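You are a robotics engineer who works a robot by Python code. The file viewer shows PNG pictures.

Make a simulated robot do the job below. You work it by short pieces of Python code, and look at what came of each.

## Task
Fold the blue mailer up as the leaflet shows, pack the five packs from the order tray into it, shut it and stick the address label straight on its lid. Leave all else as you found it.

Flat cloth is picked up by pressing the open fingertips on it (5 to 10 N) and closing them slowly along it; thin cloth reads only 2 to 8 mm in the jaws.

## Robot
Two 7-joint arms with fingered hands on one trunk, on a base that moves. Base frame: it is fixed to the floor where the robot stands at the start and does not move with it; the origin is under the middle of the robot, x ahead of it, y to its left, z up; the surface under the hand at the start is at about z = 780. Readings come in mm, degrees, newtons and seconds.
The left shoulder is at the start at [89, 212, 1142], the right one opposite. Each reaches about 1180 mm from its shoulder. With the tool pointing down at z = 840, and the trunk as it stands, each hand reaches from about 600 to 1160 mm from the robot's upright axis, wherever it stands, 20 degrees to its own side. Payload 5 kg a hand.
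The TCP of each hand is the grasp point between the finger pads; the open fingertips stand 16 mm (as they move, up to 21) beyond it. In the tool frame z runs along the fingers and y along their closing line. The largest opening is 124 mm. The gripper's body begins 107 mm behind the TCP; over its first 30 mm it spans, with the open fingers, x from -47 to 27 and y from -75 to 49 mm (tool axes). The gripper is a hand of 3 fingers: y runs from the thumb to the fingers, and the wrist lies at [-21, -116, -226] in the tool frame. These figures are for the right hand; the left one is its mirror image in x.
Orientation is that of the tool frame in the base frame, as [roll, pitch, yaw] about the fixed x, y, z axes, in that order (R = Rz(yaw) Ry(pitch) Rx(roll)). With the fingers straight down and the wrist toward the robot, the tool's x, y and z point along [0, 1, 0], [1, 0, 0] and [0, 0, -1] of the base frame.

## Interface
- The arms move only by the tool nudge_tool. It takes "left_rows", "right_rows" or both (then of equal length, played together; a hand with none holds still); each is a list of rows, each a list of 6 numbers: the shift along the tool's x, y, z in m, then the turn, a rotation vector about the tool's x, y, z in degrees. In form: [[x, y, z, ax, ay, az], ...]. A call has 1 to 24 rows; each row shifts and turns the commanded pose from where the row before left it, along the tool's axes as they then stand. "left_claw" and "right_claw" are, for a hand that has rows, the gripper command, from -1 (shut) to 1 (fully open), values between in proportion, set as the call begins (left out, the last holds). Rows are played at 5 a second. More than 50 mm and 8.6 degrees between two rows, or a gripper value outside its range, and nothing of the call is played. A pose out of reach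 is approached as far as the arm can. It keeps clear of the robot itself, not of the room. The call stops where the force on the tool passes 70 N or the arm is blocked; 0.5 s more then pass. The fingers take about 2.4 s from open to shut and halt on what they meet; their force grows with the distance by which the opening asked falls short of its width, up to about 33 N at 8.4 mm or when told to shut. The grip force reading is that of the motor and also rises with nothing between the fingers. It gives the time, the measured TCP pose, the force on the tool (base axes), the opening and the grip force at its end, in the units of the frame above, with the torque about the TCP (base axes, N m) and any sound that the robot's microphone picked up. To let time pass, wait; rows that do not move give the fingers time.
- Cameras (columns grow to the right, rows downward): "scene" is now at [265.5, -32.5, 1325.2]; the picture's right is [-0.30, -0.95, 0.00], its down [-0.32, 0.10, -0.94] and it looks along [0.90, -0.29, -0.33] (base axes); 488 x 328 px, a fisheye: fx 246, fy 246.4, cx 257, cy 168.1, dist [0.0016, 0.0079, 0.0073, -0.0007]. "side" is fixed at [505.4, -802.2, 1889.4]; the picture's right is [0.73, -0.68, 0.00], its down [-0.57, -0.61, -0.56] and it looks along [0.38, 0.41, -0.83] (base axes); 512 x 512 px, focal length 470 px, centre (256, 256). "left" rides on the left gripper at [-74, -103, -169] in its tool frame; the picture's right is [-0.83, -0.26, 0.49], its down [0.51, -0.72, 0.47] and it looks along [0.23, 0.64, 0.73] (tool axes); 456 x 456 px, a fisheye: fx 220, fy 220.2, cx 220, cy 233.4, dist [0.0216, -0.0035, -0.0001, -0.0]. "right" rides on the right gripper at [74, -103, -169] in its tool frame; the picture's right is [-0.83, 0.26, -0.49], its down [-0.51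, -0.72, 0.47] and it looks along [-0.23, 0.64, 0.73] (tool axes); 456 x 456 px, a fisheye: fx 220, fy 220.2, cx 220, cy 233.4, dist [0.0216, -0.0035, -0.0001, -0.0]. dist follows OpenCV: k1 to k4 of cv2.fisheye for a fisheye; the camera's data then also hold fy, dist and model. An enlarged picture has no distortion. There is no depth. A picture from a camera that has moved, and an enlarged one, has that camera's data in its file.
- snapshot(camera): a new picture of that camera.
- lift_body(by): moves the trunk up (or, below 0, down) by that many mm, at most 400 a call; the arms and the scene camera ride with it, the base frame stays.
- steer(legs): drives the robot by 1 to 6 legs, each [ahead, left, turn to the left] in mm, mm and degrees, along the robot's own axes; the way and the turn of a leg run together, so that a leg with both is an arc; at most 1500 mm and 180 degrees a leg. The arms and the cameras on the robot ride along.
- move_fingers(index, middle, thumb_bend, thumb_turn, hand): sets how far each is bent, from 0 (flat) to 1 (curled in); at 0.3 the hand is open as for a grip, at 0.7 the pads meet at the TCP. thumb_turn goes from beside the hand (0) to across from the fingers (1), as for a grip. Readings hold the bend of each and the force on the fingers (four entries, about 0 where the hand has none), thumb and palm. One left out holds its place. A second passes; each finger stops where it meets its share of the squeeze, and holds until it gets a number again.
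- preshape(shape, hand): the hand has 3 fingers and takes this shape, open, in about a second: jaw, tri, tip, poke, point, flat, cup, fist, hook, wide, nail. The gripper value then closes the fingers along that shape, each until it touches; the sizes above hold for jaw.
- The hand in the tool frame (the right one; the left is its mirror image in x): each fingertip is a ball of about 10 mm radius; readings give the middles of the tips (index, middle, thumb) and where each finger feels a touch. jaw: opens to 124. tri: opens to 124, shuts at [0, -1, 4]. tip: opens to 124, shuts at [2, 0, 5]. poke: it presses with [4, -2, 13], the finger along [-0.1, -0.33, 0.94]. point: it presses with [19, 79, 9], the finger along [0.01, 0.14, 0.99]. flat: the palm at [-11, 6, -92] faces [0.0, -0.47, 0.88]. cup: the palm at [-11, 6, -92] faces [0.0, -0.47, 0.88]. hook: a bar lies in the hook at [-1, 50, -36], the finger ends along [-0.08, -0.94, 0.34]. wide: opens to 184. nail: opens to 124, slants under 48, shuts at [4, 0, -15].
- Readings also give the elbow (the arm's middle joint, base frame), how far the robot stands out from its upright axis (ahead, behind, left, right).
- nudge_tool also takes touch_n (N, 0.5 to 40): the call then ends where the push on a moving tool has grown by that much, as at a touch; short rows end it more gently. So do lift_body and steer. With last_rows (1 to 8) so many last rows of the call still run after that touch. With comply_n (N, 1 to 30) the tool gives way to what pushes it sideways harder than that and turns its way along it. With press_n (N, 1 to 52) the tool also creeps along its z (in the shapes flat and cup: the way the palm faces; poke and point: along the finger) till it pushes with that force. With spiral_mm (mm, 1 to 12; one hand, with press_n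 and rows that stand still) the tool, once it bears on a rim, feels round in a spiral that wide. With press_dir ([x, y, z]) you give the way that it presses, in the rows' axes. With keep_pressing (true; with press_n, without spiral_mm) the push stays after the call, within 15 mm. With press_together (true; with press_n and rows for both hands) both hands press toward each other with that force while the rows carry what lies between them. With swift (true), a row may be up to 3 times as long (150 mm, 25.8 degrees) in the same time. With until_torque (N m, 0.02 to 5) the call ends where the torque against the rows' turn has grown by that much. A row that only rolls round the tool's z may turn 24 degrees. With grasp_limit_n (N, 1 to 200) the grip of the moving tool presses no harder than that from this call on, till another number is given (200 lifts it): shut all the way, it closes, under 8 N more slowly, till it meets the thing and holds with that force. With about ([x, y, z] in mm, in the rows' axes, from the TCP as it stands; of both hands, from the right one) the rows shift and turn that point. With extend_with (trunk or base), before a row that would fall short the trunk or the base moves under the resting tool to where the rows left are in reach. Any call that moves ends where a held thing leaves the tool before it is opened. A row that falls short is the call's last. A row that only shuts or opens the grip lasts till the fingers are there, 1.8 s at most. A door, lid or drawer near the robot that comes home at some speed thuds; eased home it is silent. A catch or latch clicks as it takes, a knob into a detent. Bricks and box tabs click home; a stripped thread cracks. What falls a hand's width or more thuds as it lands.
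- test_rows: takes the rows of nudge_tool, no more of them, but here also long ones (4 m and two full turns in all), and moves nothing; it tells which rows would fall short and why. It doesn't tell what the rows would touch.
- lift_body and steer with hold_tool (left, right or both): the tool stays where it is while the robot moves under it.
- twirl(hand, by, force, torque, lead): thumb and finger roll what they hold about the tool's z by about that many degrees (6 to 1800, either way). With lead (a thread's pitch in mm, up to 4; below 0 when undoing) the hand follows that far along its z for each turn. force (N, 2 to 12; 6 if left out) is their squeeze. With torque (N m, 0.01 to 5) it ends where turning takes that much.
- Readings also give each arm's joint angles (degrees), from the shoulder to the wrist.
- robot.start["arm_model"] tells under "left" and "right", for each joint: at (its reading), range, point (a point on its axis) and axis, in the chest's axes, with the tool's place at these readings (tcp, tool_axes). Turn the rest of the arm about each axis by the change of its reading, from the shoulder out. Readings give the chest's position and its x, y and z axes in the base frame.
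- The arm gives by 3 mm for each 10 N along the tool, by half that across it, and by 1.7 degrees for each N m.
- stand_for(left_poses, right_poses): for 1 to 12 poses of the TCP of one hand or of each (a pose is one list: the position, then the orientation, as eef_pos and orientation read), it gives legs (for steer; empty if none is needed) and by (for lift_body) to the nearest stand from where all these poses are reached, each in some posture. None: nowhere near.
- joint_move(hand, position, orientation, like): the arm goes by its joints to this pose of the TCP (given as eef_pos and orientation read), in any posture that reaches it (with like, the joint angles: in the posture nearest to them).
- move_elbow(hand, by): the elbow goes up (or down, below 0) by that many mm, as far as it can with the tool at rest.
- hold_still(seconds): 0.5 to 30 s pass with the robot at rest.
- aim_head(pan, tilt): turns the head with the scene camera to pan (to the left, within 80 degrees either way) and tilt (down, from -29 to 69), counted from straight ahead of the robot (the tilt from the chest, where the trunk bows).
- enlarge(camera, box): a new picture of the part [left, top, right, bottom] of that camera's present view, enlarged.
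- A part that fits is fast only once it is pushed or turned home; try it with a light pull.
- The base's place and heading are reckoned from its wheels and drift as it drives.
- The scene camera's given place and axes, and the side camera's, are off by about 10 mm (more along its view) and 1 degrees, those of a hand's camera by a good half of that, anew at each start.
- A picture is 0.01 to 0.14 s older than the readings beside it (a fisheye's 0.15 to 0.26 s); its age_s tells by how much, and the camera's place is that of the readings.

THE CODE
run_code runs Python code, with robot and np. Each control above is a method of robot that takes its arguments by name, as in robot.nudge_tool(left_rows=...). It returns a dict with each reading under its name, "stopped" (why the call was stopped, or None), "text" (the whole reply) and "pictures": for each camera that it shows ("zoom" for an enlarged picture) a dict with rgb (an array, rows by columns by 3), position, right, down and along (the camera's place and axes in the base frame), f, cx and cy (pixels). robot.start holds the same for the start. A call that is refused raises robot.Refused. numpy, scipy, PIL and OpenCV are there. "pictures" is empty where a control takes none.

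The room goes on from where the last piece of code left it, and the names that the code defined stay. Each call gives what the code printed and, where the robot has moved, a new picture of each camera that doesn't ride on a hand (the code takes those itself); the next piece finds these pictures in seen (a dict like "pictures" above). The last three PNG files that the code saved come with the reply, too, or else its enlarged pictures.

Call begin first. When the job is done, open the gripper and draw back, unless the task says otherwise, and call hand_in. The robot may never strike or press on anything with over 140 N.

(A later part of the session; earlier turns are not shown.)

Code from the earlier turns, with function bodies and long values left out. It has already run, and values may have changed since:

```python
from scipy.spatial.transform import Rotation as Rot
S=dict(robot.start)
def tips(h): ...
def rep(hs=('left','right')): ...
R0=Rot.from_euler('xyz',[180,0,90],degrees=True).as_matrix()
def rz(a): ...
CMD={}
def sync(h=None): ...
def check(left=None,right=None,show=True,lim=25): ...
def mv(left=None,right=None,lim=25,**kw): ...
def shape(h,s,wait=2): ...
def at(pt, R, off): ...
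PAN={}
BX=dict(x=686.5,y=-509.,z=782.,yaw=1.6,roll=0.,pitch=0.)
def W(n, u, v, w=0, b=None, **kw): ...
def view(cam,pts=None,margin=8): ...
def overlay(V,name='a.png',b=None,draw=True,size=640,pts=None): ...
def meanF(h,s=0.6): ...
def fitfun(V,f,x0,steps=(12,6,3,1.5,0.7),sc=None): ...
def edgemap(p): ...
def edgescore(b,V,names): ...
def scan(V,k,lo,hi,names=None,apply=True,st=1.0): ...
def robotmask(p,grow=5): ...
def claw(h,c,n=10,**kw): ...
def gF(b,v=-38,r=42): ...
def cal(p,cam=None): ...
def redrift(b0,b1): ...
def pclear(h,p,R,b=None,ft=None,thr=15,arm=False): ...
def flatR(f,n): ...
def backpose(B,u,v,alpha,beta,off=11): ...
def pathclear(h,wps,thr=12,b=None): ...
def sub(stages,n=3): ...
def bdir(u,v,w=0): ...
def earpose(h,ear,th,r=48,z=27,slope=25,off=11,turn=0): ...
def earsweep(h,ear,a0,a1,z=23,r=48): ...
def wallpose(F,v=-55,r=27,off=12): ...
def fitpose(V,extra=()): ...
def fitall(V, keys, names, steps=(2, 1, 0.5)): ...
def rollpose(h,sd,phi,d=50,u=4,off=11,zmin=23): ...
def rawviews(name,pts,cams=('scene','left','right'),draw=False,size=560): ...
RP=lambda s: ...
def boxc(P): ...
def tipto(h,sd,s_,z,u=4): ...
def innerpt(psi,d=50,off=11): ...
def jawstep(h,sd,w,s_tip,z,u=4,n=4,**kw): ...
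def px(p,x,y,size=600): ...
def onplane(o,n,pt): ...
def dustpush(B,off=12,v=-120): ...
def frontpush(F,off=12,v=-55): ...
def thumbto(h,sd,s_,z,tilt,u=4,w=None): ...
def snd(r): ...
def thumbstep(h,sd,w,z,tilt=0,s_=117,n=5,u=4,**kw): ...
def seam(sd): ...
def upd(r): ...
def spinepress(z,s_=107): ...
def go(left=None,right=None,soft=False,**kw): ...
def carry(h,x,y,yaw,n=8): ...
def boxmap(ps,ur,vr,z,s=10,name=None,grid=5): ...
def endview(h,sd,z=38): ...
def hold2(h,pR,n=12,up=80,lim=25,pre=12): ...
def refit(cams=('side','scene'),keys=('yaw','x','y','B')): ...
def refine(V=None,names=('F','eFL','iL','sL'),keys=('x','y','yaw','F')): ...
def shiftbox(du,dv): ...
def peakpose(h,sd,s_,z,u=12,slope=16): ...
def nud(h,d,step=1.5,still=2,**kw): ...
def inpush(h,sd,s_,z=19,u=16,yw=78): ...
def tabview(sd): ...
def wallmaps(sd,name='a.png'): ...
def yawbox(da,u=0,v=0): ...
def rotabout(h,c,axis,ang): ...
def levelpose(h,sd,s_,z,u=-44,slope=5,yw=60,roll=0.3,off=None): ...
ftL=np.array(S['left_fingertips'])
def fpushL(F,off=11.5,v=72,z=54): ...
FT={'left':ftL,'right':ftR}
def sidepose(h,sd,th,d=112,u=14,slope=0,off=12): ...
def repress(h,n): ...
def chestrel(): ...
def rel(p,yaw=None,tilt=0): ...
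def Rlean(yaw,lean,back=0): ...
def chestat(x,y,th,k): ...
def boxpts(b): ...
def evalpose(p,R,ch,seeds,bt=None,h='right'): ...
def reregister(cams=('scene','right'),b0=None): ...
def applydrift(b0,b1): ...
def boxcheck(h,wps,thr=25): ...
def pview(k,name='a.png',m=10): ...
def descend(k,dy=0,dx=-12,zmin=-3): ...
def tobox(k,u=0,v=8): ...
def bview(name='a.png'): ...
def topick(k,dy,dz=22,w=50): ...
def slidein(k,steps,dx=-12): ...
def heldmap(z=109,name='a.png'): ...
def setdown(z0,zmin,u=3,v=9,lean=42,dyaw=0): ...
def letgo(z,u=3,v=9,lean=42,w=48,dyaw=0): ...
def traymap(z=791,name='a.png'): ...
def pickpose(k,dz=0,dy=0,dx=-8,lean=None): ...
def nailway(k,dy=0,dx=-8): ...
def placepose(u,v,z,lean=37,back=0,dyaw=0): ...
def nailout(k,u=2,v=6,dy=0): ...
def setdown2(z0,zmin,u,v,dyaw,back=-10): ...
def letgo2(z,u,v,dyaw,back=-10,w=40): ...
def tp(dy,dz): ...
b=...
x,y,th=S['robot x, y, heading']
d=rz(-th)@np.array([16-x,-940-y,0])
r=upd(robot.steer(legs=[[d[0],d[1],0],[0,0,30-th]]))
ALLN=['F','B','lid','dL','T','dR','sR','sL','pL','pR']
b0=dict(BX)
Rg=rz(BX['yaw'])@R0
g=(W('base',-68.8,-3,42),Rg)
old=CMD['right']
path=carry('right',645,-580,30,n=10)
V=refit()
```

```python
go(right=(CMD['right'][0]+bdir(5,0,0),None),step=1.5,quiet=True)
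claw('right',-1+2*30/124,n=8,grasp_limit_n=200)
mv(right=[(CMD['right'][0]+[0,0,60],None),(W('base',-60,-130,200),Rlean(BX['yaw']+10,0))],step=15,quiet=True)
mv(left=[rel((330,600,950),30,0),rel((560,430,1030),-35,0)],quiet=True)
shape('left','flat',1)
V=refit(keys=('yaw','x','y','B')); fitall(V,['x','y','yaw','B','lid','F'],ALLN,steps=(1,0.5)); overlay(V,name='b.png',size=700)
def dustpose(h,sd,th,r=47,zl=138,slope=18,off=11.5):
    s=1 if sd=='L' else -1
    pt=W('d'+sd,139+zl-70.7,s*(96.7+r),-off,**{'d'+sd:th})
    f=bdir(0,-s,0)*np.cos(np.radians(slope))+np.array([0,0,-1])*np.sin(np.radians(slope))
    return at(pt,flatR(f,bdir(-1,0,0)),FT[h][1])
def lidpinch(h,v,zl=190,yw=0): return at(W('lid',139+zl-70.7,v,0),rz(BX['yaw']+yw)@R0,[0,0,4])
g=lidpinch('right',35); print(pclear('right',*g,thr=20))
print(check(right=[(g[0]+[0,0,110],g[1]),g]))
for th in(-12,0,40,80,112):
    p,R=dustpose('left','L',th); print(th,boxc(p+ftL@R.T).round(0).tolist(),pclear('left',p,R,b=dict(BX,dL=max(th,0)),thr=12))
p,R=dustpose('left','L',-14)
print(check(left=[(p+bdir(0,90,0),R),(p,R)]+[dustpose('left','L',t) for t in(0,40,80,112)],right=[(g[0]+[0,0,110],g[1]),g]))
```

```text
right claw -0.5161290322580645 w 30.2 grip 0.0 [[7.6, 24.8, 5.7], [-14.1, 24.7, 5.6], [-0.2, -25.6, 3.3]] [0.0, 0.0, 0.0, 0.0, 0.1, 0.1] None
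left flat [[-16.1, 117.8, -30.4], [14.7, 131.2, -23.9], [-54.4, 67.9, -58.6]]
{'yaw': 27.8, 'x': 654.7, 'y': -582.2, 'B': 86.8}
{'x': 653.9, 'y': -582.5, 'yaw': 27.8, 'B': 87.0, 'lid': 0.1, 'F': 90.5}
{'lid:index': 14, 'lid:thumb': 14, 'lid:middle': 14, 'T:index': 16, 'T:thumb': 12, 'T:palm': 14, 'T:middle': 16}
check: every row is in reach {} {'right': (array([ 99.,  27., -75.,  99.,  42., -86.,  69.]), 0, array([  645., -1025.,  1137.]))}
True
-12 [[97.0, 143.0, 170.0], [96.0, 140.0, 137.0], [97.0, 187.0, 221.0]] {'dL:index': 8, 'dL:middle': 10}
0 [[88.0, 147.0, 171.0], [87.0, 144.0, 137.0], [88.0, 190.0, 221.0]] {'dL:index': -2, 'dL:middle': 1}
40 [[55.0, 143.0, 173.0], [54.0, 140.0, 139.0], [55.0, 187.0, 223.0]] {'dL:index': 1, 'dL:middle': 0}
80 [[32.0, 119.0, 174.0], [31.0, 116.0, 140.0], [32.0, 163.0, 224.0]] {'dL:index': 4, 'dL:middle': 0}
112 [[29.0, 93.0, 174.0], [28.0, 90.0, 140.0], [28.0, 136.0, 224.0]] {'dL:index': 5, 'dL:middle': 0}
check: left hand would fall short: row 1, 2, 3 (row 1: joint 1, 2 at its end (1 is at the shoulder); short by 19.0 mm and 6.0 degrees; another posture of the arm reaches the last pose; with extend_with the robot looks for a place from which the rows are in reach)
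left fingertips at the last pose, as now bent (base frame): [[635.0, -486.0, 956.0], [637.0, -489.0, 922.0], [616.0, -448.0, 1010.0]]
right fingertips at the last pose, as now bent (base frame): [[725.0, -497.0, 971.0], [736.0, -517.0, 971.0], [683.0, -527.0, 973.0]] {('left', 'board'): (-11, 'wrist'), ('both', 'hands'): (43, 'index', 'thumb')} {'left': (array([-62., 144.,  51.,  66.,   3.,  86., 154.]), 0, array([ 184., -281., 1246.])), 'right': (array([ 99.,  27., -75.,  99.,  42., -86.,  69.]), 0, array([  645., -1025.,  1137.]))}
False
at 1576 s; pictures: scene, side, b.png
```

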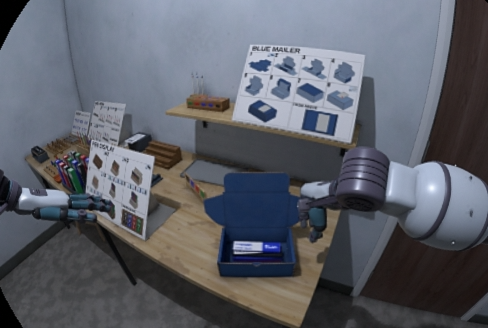

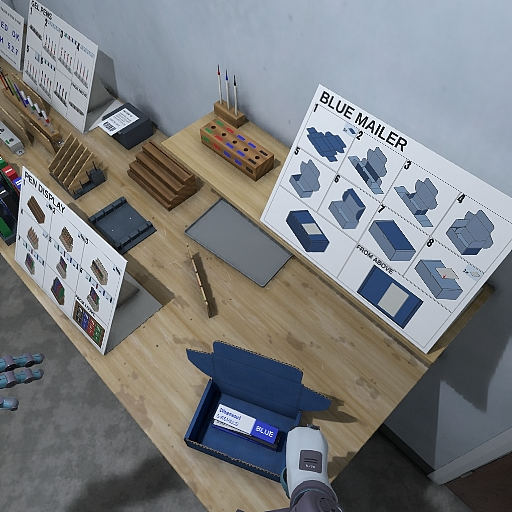

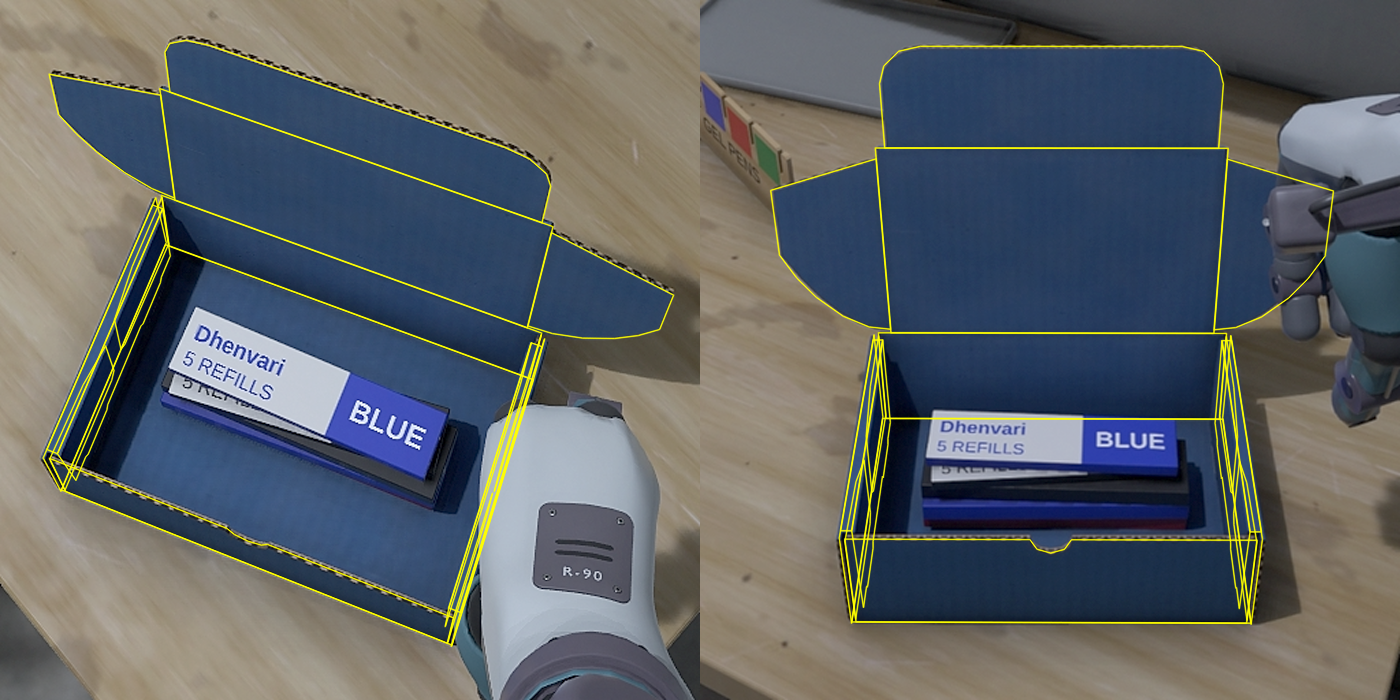

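```python
rep('left')
p,R=rel((440,560,1000),-20,0)
mv(left=(p,R),quiet=True); rep('left')
eul=Rot.from_matrix(R).as_euler('xyz',degrees=True)
r=upd(robot.joint_move(hand='left',position=[float(x) for x in p],orientation=[float(x) for x in eul],like=[75,65,-45,125,75,-65,0])); sync('left'); rep('left')
def dustpose(h,sd,th,r=47,zl=138,slope=20,off=11.5,turn=32):
    s=1 if sd=='L' else -1
    pt=W('d'+sd,139+zl-70.7,s*(96.7+r),-off,**{'d'+sd:th})
    f=bdir(0,-s,0)*np.cos(np.radians(slope))+np.array([0,0,-1])*np.sin(np.radians(slope))
    return at(pt,rz(s*turn)@flatR(f,bdir(-1,0,0)),FT[h][1])
for th in(-30,-12,0,40,80,112):
    p,R=dustpose('left','L',th); print(th,boxc(p+ftL@R.T).round(0).tolist(),pclear('left',p,R,b=dict(BX,dL=max(th,0)),thr=12))
p,R=dustpose('left','L',-30)
wl=[(p+bdir(-110,110,30),R),(p+bdir(0,60,10),R),(p,R)]
print(check(left=wl+[dustpose('left','L',t) for t in(0,40,80,112)],right=[(g[0]+[0,0,110],g[1]),g]))
```

```text
t 1576.3 stopped: None []
  left pos [ 283.6 -274.2 1029.4] ori [-179.8   -0.1   85.2] F [ 0.4 -0.5  0.3] T [0.0, 0.01, -0.03] w 119.1 ff [0.1, 0.1, 0.0, 0.0, 0.0, 0.1] elbow [ -74.  -377.6 1601.2] q [ 10.3 142.  -23.1 122.2  33.2  16.8  75. ]
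t 1578.2 stopped: None []
  left pos [ 117.1 -220.1 1000.2] ori [179.9   0.2 100.3] F [0.3 0.4 0.6] T [-0.05, 0.04, 0.0] w 119.1 ff [0.0, 0.0, 0.1, 0.1, 0.0, 0.0] elbow [-197.9 -398.6 1579.8] q [ 28.  136.  -49.9 124.8  32.5  15.2  69.1]
t 1581.3 stopped: None []
  left pos [ 114.  -222.3  999.4] ori [-179.9    0.1  100.1] F [ 0.9  0.1 -0.4] T [-0.02, -0.01, 0.0] w 119.1 ff [0.0, 0.0, 0.1, 0.0, 0.0, 0.0] elbow [-361.3 -399.8 1412.3] q [ 69.6 119.2 -65.  125.1 112.2 -28.7 -21.3]
-30 [[109.0, 134.0, 170.0], [109.0, 132.0, 136.0], [86.0, 169.0, 222.0]] {'dL:index': 9, 'dL:middle': 10}
-12 [[96.0, 142.0, 170.0], [96.0, 140.0, 137.0], [74.0, 178.0, 223.0]] {'dL:index': 1, 'dL:middle': 4}
0 [[87.0, 146.0, 171.0], [87.0, 144.0, 137.0], [64.0, 181.0, 223.0]] {'dL:index': -7, 'dL:middle': -6}
40 [[54.0, 142.0, 173.0], [54.0, 140.0, 139.0], [32.0, 177.0, 225.0]] {'dL:index': 0, 'dL:middle': 0}
80 [[31.0, 118.0, 174.0], [31.0, 116.0, 140.0], [9.0, 154.0, 226.0]] {'dL:index': 3, 'dL:middle': 0}
112 [[28.0, 92.0, 174.0], [28.0, 90.0, 140.0], [5.0, 127.0, 226.0]] {'dL:index': 5, 'dL:middle': 0}
check: every row is in reach {('left', 'board'): (67, 'palm'), ('both', 'hands'): (43, 'index', 'thumb')} {'left': (array([ 75.,  57., -63.,  99., 138., -50.,  18.]), 0, array([ -27., -264., 1076.])), 'right': (array([ 99.,  27., -75.,  99.,  42., -86.,  69.]), 0, array([  645., -1025.,  1137.]))}
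True
at 1581 s; pictures: scene, side
```

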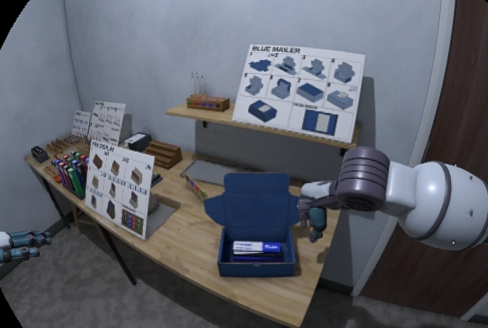

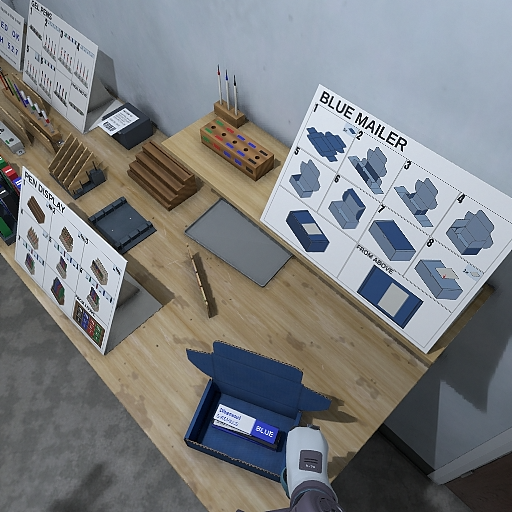

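```python
claw('right',-1+2*36/124,n=4)
top=g[0]+[0,0,112]+bdir(3,0,0)
mv(right=[(np.r_[CMD['right'][0][:2],top[2]],None),(top,g[1])],quiet=True)
mv(right=g,step=10,quiet=True,touch_n=8)
claw('right',-1,n=10,grasp_limit_n=33); print(meanF('right')@rz(BX['yaw']), boxc(tips('right')).round(1))
p,R=dustpose('left','L',-30)
mv(left=wl,quiet=True,step=20); rep('left')
V=[view('side'),view('scene')]; overlay(V,name='b.png',size=700)
```

```text
right claw -0.4193548387096774 w 35.3 grip 0.1 [[7.8, 27.6, 4.9], [-14.1, 27.0, 4.9], [-0.2, -29.6, 2.5]] [0.1, 0.0, 0.1, 0.0, 0.1, 0.0] None
right claw -1 w 0.0 grip 33.4 [[8.2, 6.4, 5.3], [-14.2, 7.8, 4.3], [-0.2, -11.2, 3.8]] [21.9, 8.7, 0.0, 0.0, 30.5, 0.0] None
[-0.4 -0.  -0.2] [[ 83.9  41.9 189.4]
 [ 85.2  19.5 190.5]
 [ 66.3  33.5 190.8]]
t 1601.5 stopped: None []
  left pos [ 568.9 -440.3  969.4] ori [-118.6   70.   149.4] F [-0.1 -0.5 -0.5] T [-0.03, 0.02, 0.03] w 119.1 ff [0.0, 0.1, 0.0, 0.0, 0.0, 0.0] elbow [  27.9 -276.7 1054.9] q [ 76.3  49.4 -57.2  82.3 136.3 -61.2  15.6]
at 1601 s; pictures: scene, side, b.png
```

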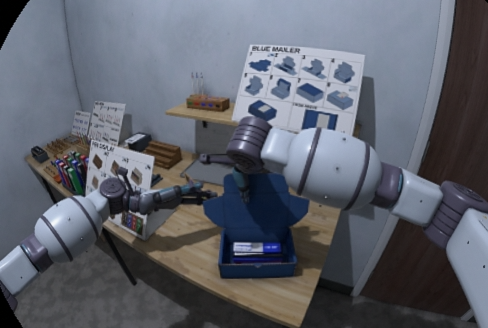

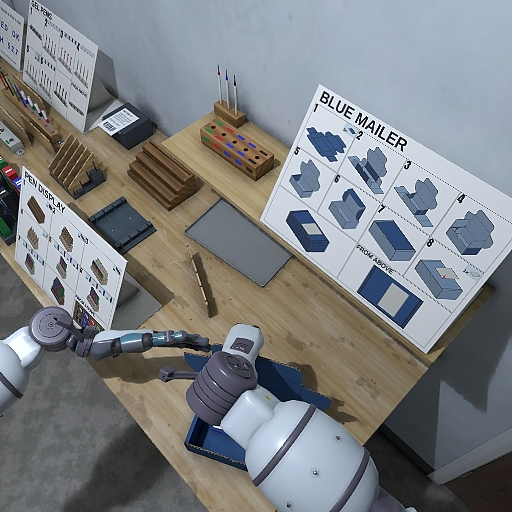

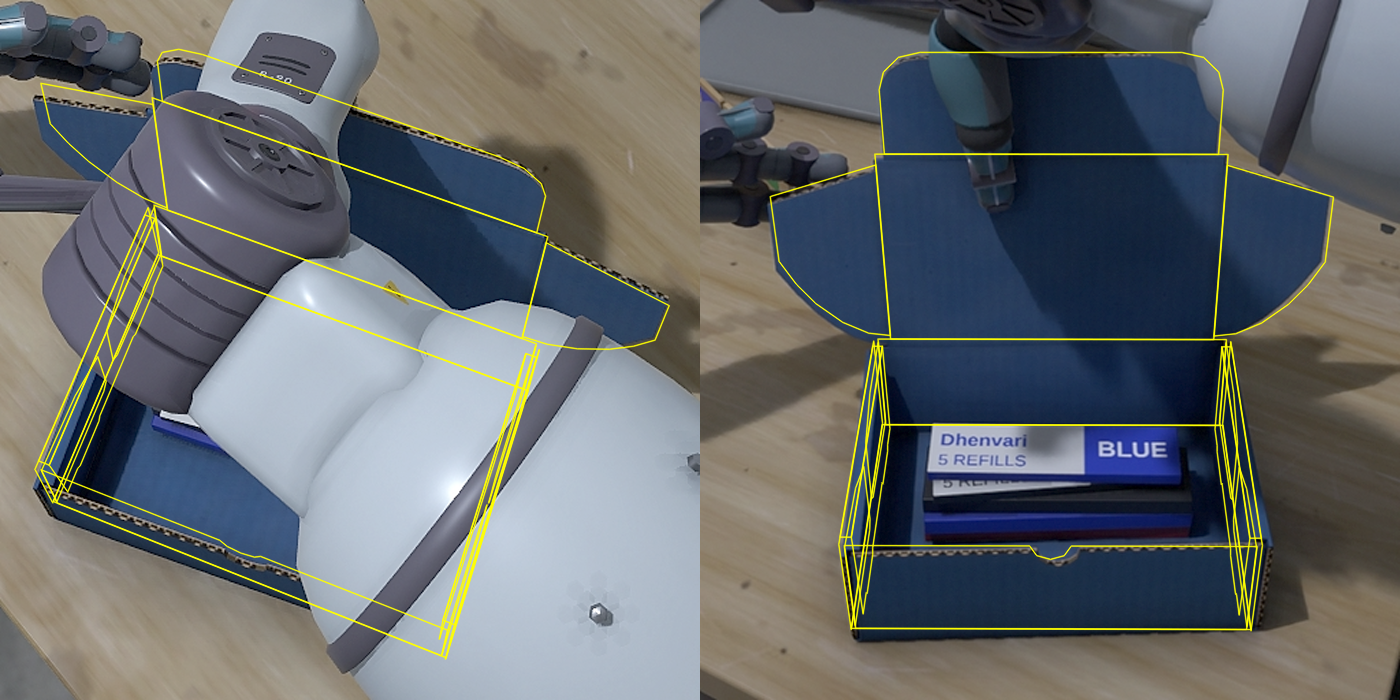

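```python
V=refit(keys=('yaw','x','y','B'))
mv(left=[dustpose('left','L',t) for t in(-15,0,15,30,45,60)],step=4,quiet=True,touch_n=7,lim=15); print(meanF('left'),S['left_finger forces'],S['right_contact_force'])
BX['dL']=60
V=[view('side'),view('scene')]; overlay(V,name='b.png',size=700)
```

```text
{'yaw': 29.5, 'x': 652.2, 'y': -585.1, 'B': 87.3}
[ 0.9  1.8 -0.5] [2.7, 0.0, 0.1, 0.0, 0.0, 0.1] [-0.1, -2.4, 0.6]
at 1608 s; pictures: scene, side, b.png
```

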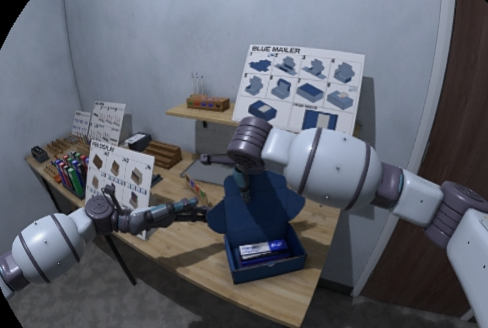

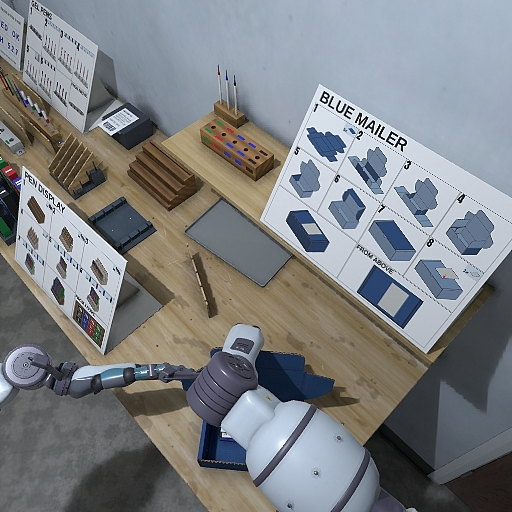

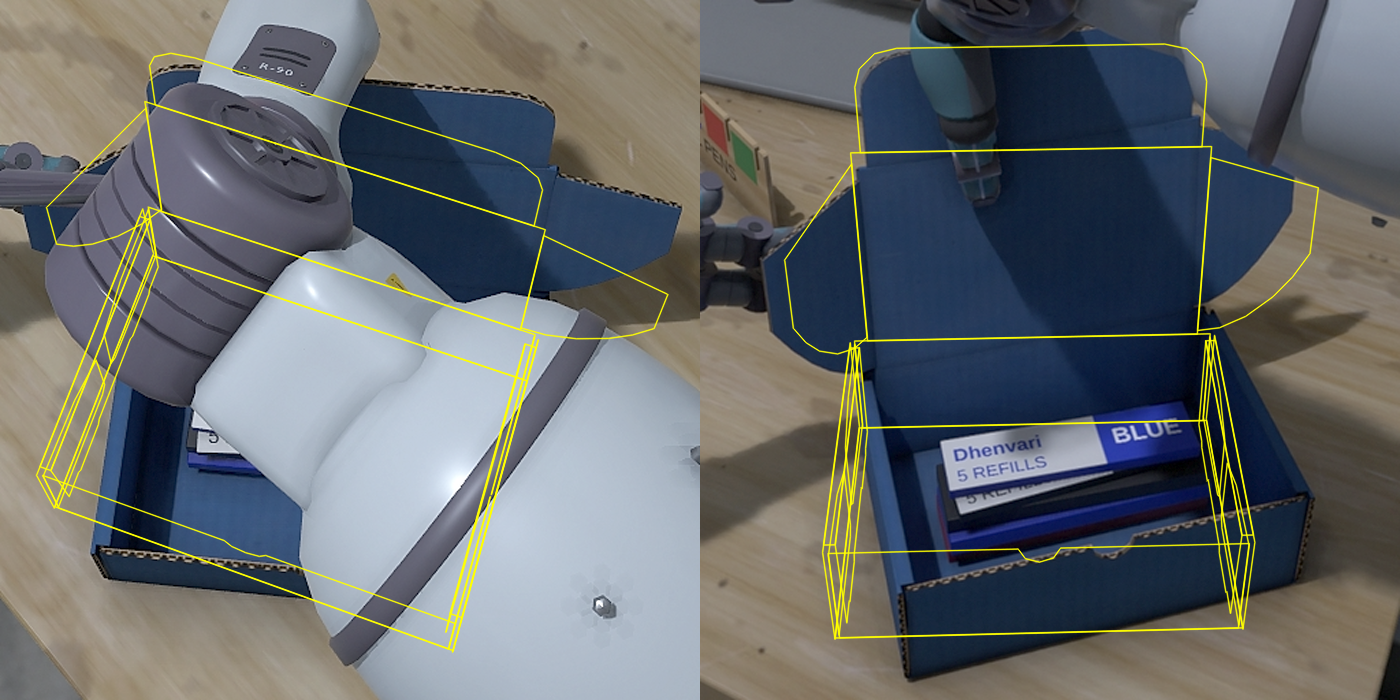

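```python
mv(left=[dustpose('left','L',t) for t in(40,20,0,-20)],step=6,quiet=True,lim=15)
BX['dL']=5
V=[view('side'),view('scene')]
def f(x):
    c0=W('lid',258,35,0); b=dict(BX,yaw=x[2],B=x[3],dL=x[4],lid=x[5]); c1=W('lid',258,35,0,b=dict(b,B=BX['B'],lid=BX['lid'])); b['x']+=c0[0]-c1[0]+x[0]; b['y']+=c0[1]-c1[1]+x[1]; return b
x,b=fitfun(V,f,[0,0,36,87,5,0],steps=(8,4,2,1),sc=[1,1,0.6,0.3,1,0.3]); BX.update(b); print(x,BX['x'],BX['y'])
overlay(V,name='b.png',size=700); print(boxc(tips('right')).round(1),S['right_finger forces'])
```

```text
[-2.2 -2.5 35.2 85.6  2.1  1.5] 657.0604329339836 -592.1559868669639
[[ 89.2  42.6 190.3]
 [ 90.4  17.8 189.8]
 [ 72.8  36.6 191.1]] [22.0, 11.4, 0.1, 0.1, 33.4, 0.0]
at 1611 s; pictures: scene, side, b.png
```

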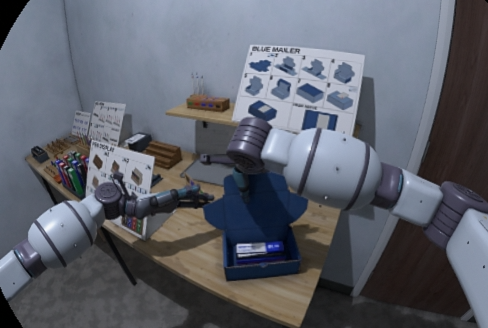

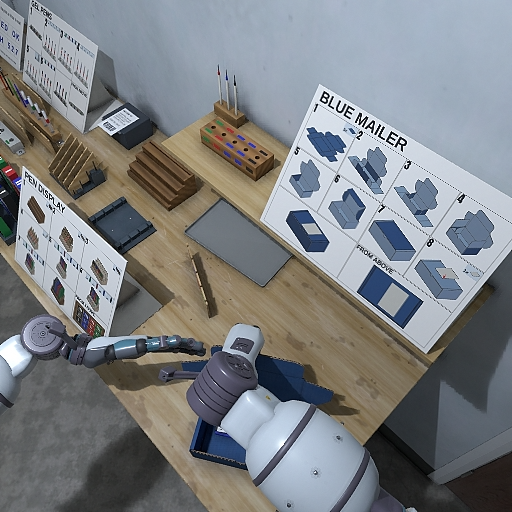

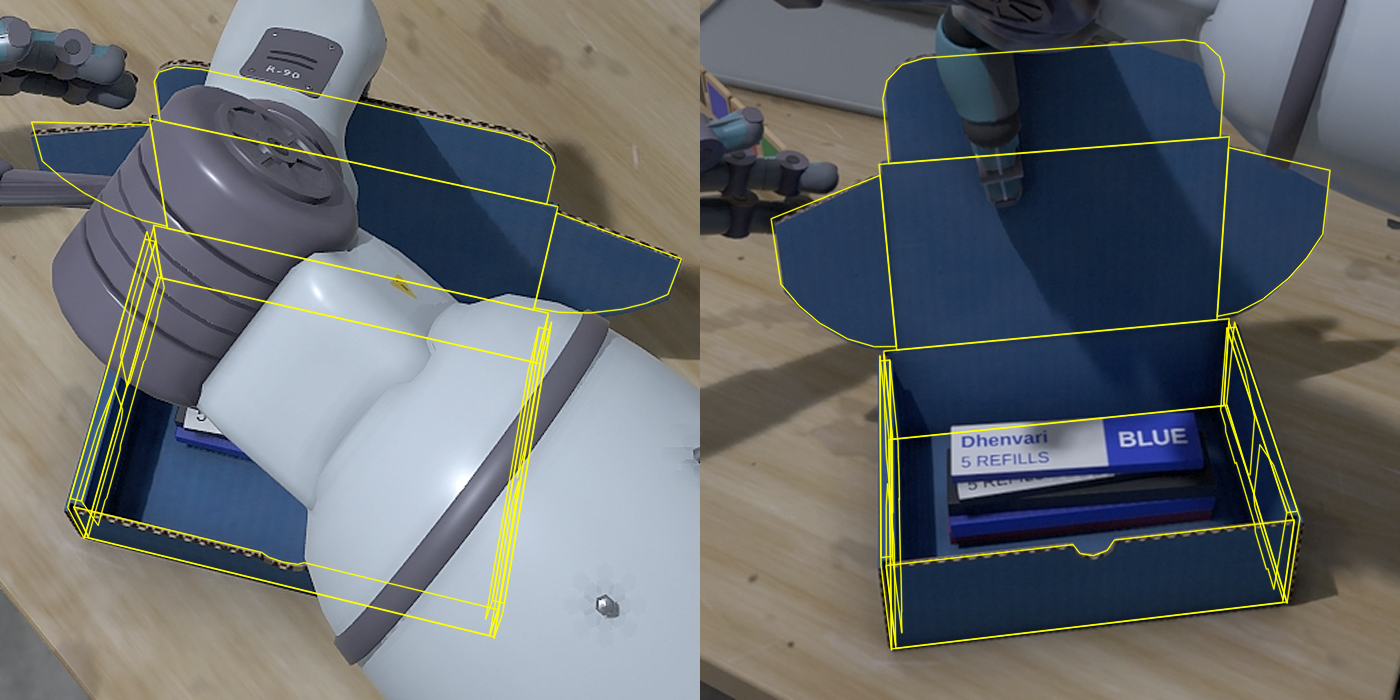

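```python
go(right=(CMD['right'][0]+bdir(13,0,-1),None),step=3,quiet=True); print(meanF('right')@rz(BX['yaw']))
for i in range(9):
    r=go(right=(CMD['right'][0]+[0,0,-1.3],None),step=2,still=2,quiet=True); F=np.array(S['right_mean force'])@rz(BX['yaw']); print(F.round(1),boxc(tips('right'))[2].round(1))
    if F[2]>9: break
V=[view('side'),view('scene')]
x,b=fitfun(V,lambda x:dict(BX,x=x[0],y=x[1],yaw=x[2],B=x[3],lid=x[4]),[BX['x'],BX['y'],BX['yaw'],88,-8],steps=(4,2,1),sc=[1,1,0.3,0.7,1]); BX.update(b); print(x)
overlay(V,name='b.png',size=700)
```

```text
[ 0.1 -0.1  0.4]
[-0.1  0.2  1.8] [ 85.   34.9 189.8]
[0.2 0.4 3.6] [ 84.7  34.9 189.7]
[0.4 0.1 5. ] [ 84.7  35.  189.7]
[ 0.5 -0.3  8.1] [ 85.2  34.9 189.5]
[ 0.3 -1.9 10.6] [ 85.4  35.  189.4]
[ 663.3 -585.6   34.4   87.3   -2.5]
at 1616 s; pictures: scene, side, b.png
```

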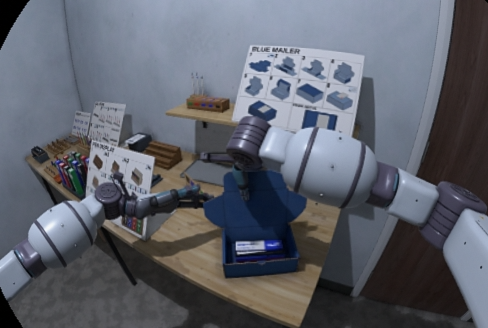

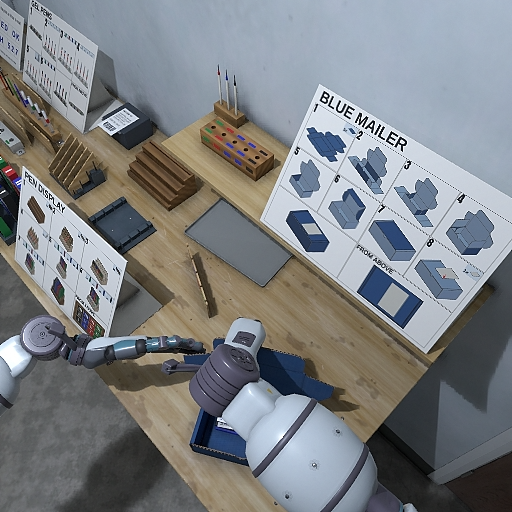

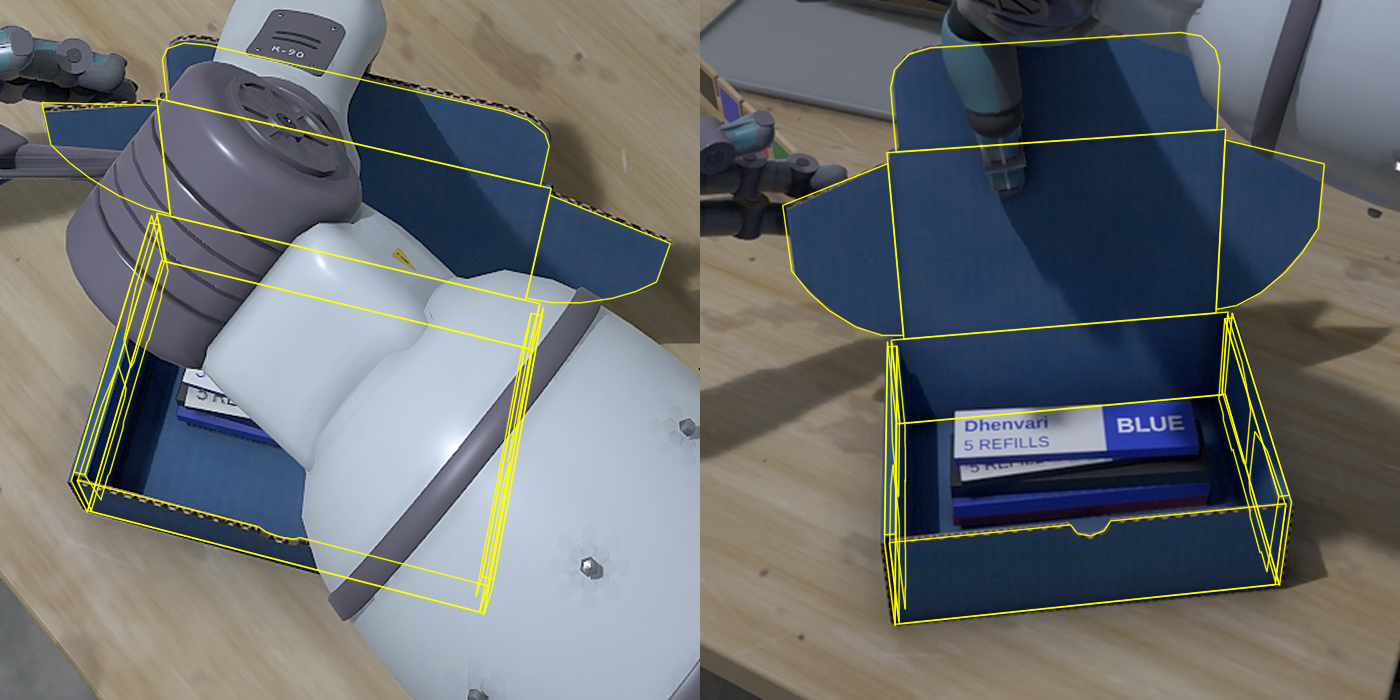

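```python
def pushdown(h,n,st=1.3):
    for i in range(14):
        r=go(**{h:(CMD[h][0]+[0,0,-st],None)},step=2,still=2,quiet=True); F=np.array(S[h+'_mean force'])@rz(BX['yaw'])
        if F[2]>n: break
    print(h,'push',F.round(1),boxc(tips(h))[2].round(1))
pushdown('right',14)
mv(left=[dustpose('left','L',t) for t in(-15,0,15,30,45,60)],step=4,quiet=True,touch_n=7,lim=15); print(meanF('left'),S['left_finger forces'],S['right_contact_force'])
BX['dL']=60
V=[view('side'),view('scene')]; overlay(V,name='b.png',size=700)
```

```text
right push [ 0.8 -2.5 14.9] [ 77.6  34.8 189.1]
[-0.1  0.8  0.3] [1.3, 0.1, 0.0, 0.0, 0.0, 0.1] [1.4, -1.8, 15.5]
at 1623 s; pictures: scene, side, b.png
```

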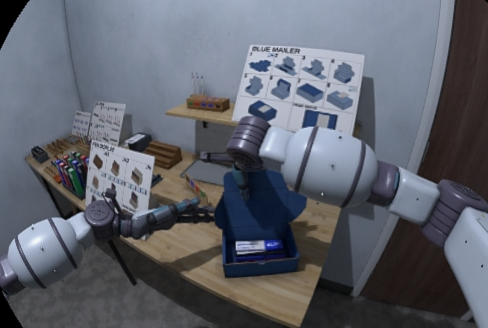

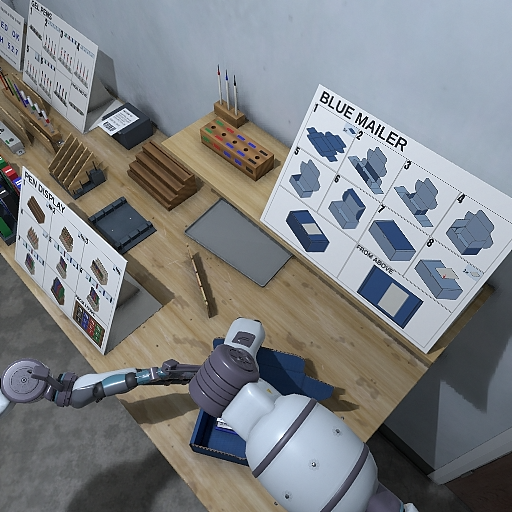

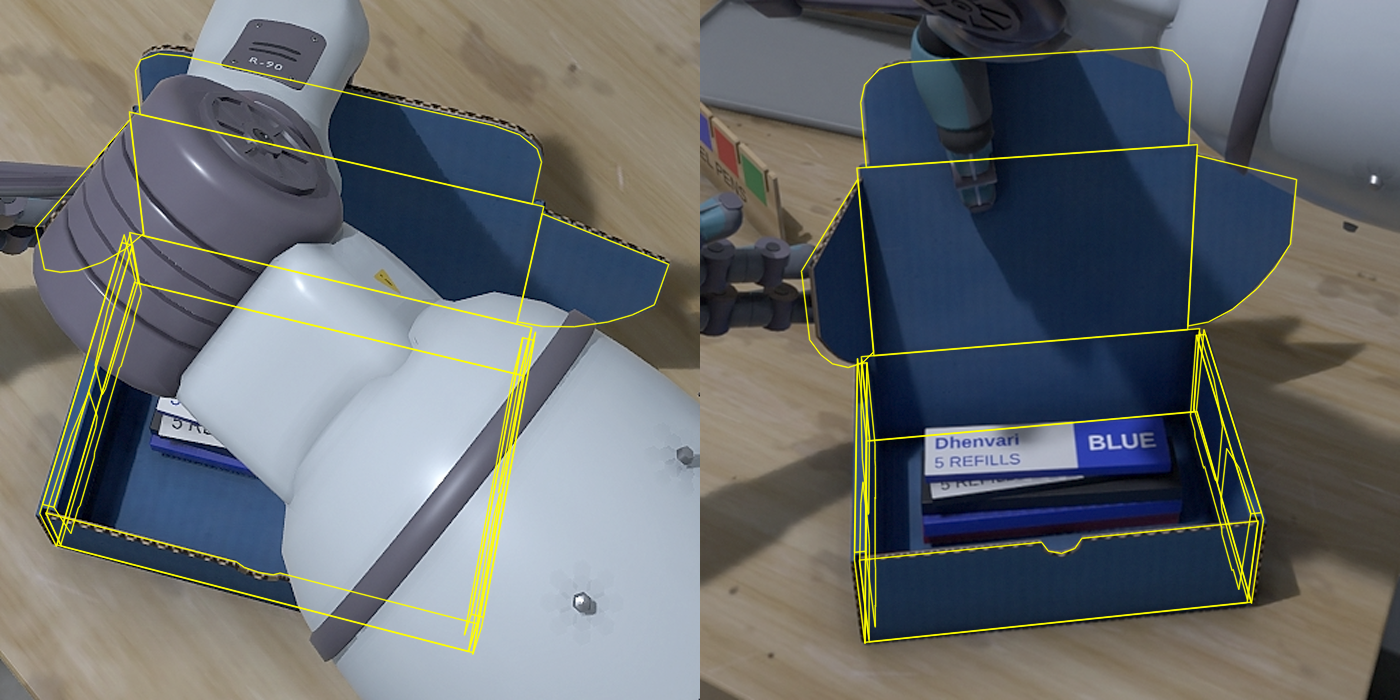

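```python
mv(left=[dustpose('left','L',t) for t in(72,84,96,108)],step=3,quiet=True,touch_n=7,lim=15); print(meanF('left'),S['left_finger forces'],S['right_contact_force'])
pts=[W('base',u,v,z) for u in(0,80) for v in(60,130) for z in(70,205)]
V1=[view('scene',pts),view('left',pts)]; scan(V1,'dL',95,125)
overlay(V1,name='a.png',size=700)
mv(left=[dustpose('left','L',t) for t in(90,70,55)],step=5,quiet=True,lim=15)
V=[view('scene',pts),view('left',pts)]; scan(V,'dL',60,100)
overlay(V,name='b.png',size=700)
```

```text
[-0.5  1.2 -0.6] [0.1, 1.7, 0.0, 0.0, 0.0, 0.1] [2.8, -2.6, 14.5]
dL 115.0 per view [115. 125.] [1.9 3.4]
dL 79.0 per view [ 79. 100.] [2. 3.]
at 1631 s; pictures: scene, side, a.png, b.png
```

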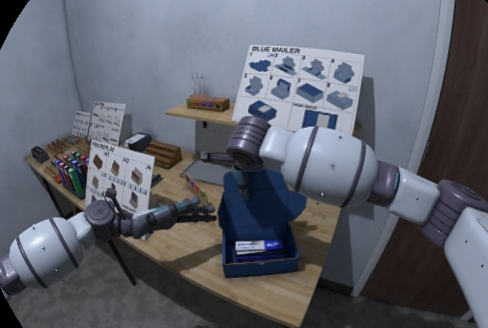

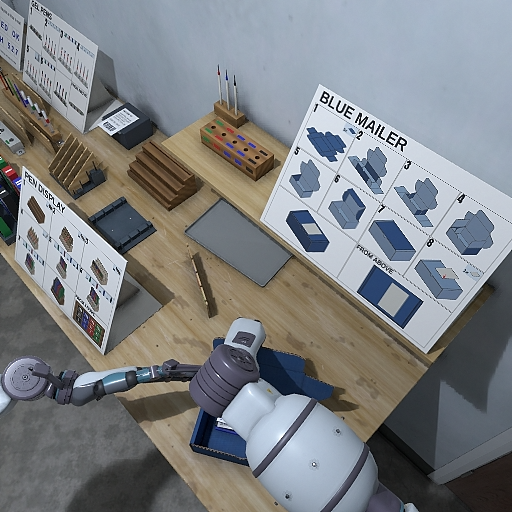

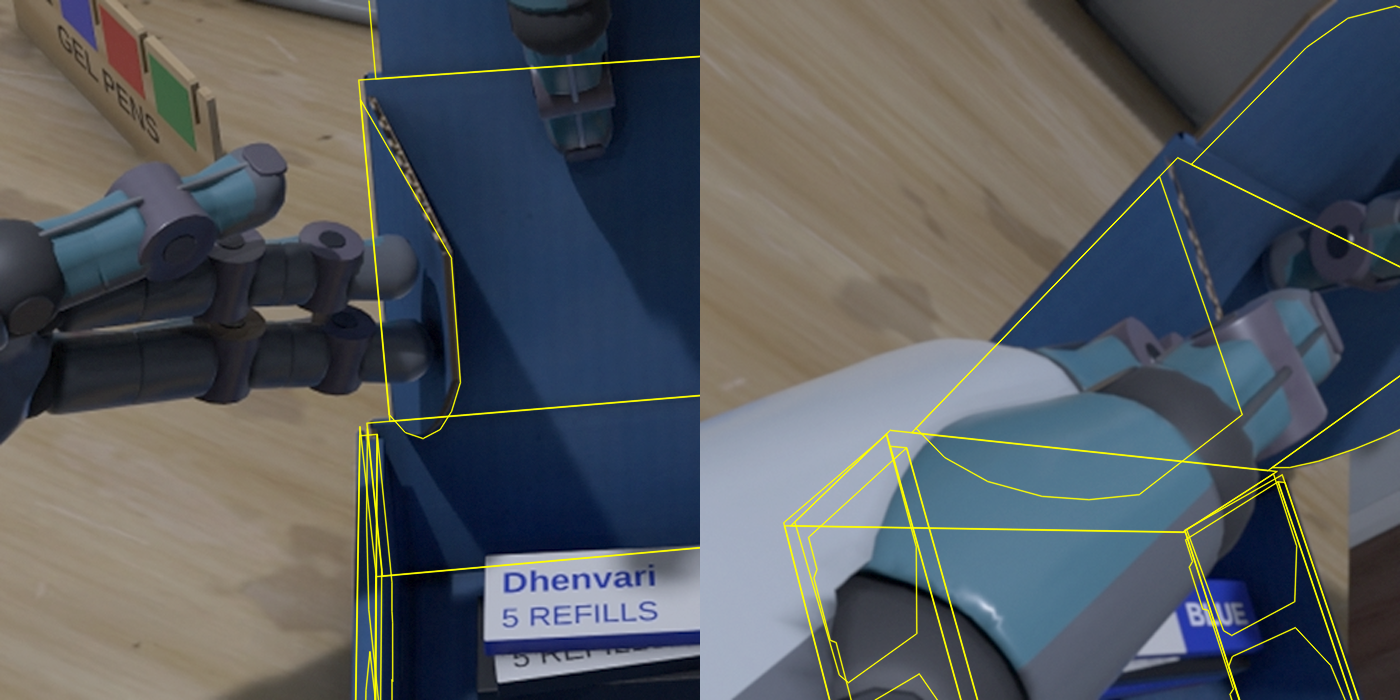

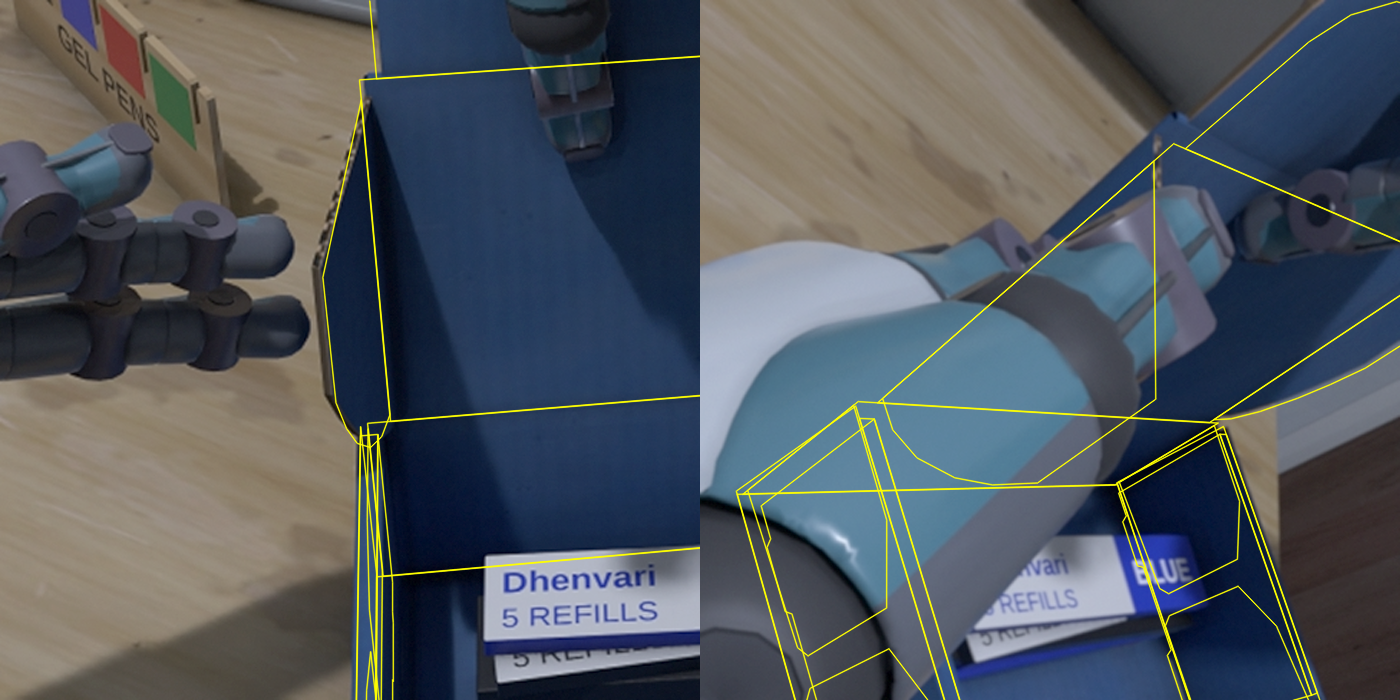

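```python
BX['dL']=77
mv(left=(CMD['left'][0]+bdir(-15,35,0),None),quiet=True)
go(right=(CMD['right'][0]+[0,0,6.0],None),step=2,still=2,quiet=True); print(np.array(S['right_mean force'])@rz(BX['yaw']))
V=[view('side'),view('scene')]
fitall(V,['x','y','yaw','B','lid'],['F','lid','T','dR','sR','sL','pL','pR'],steps=(1,0.5))
C0=W('base',68.3,0,70.7); P0=CMD['right']
rel0=boxc(P0[0])-[68.3,0,70.7]; beta0=np.degrees(np.arctan2(-rel0[0],rel0[2])); print(rel0,beta0)
def lidarc(beta,P0=None,b0=None):
    D=Rot.from_rotvec(bdir(0,1,0)*np.radians(-(beta-b0))).as_matrix(); return (C0+D@(P0[0]-C0),D@P0[1])
print(check(right=[lidarc(b,P0,beta0) for b in(0,10,20,30)]))
for be in(0,5,10,14,18,22,26):
    r=go(right=lidarc(be,P0,beta0),step=4,astep=2,still=2,quiet=True); F=np.array(S['right_mean force'])@rz(BX['yaw']); print(be,F.round(1))
    if abs(F[0])>4 or F[2]>10: break
BX.update(B=90,lid=be)
pts=[W('base',u,v,z) for u in(10,80) for v in(80,120) for z in(55,130)]
overlay([view('scene',pts),view('left',pts),view('right',pts)],size=580,draw=False)
```

```text
[-0.1 -0.5  3.4]
{'x': 662.8, 'y': -586.3, 'yaw': 34.2, 'B': 86.8, 'lid': -2.2}
[ 21.   34.4 118.9] -10.034058339773052
check: every row is in reach {} {'right': (array([ 88.,  35., -86., 121., -13., -85.,  92.]), 0, array([  619., -1106.,  1064.]))}
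True
0 [-0.3 -0.6  3.8]
5 [-0.2 -1.4  4.6]
10 [-0.5 -0.7  3.9]
14 [-0.9 -1.4  4.1]
18 [-0.9 -1.9  5.7]
22 [ 0.2 -1.4  4.4]
26 [ 3.5 -0.9  8.2]
at 1642 s; pictures: scene, side, a.png
```

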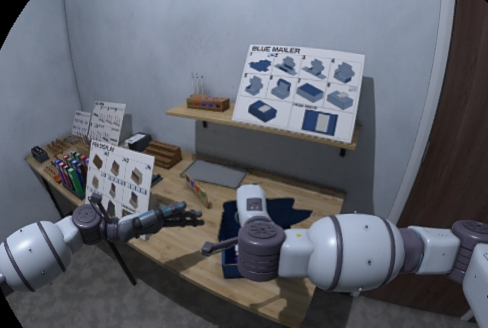

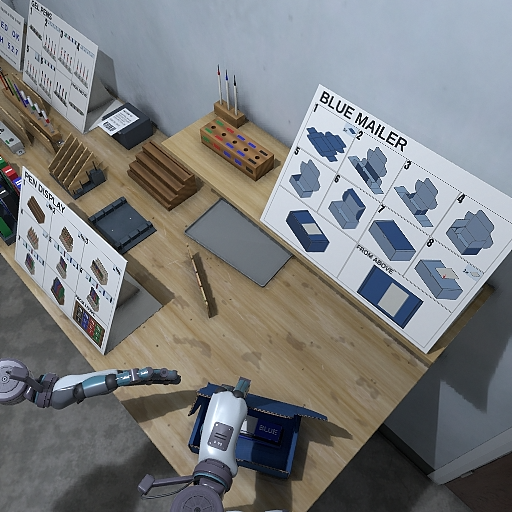

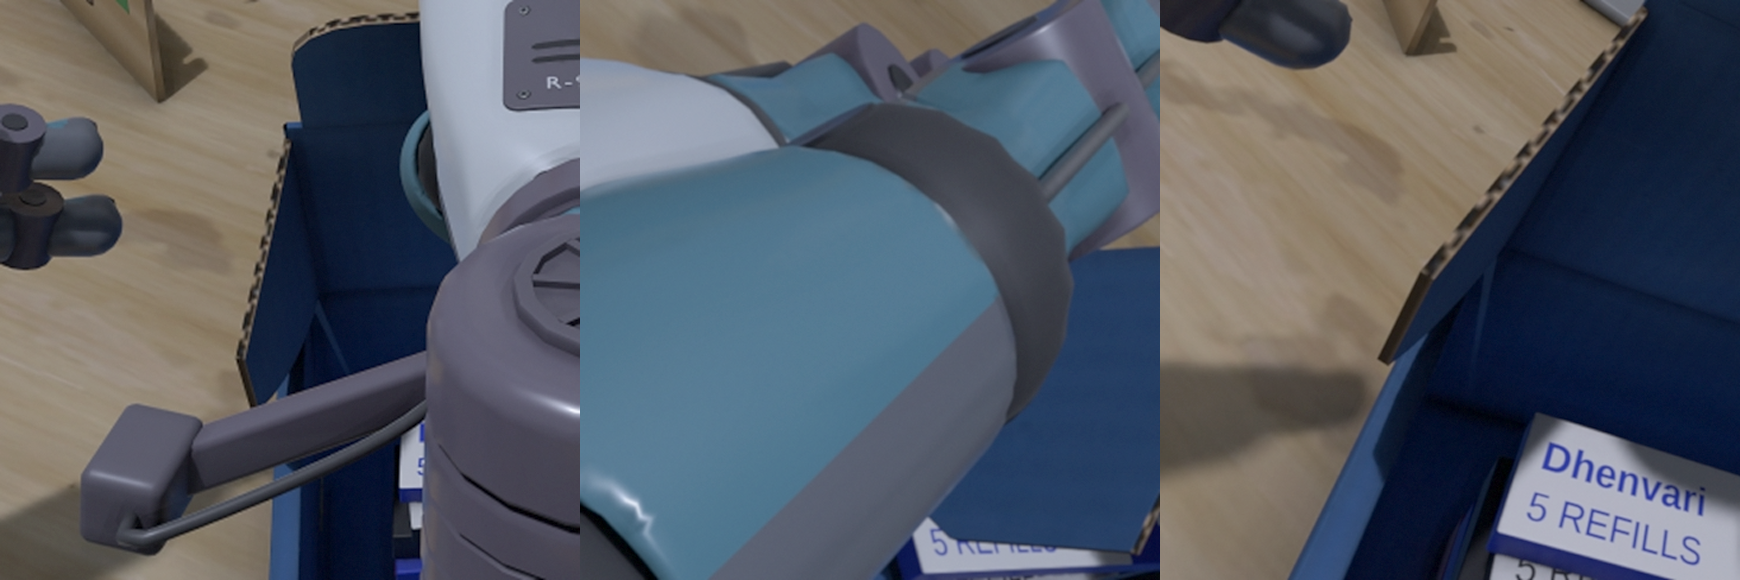

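```python
for be in(18,8,-2,-8): go(right=lidarc(be,P0,beta0),step=5,astep=3,quiet=True)
pushdown('right',12)
BX.update(B=88,lid=-6)
V=[view('side'),view('scene')]
x,b=fitfun(V,lambda x:dict(BX,x=x[0],y=x[1],yaw=x[2],B=x[3],lid=x[4],dL=x[5]),[BX['x'],BX['y'],BX['yaw'],89,-6,75],steps=(4,2,1),sc=[1,1,0.3,0.7,1,1.5]); BX.update(b); print(x)
fitall(V,['x','y','yaw','B','lid','dL'],ALLN,steps=(1,0.5))
overlay(V,name='a.png',size=700); print(boxc(tips('right')).round(1))
```

```text
right push [ 0.6 -0.4 12.5] [ 72.1  37.4 188.4]
[ 663.  -582.    33.1   89.3   -2.4   79. ]
{'x': 662.4, 'y': -582.3, 'yaw': 32.6, 'B': 89.2, 'lid': -3.3, 'dL': 77.5}
[[ 85.8  42.7 187. ]
 [ 87.4  17.3 188. ]
 [ 69.2  35.8 188.4]]
at 1650 s; pictures: scene, side, a.png
```

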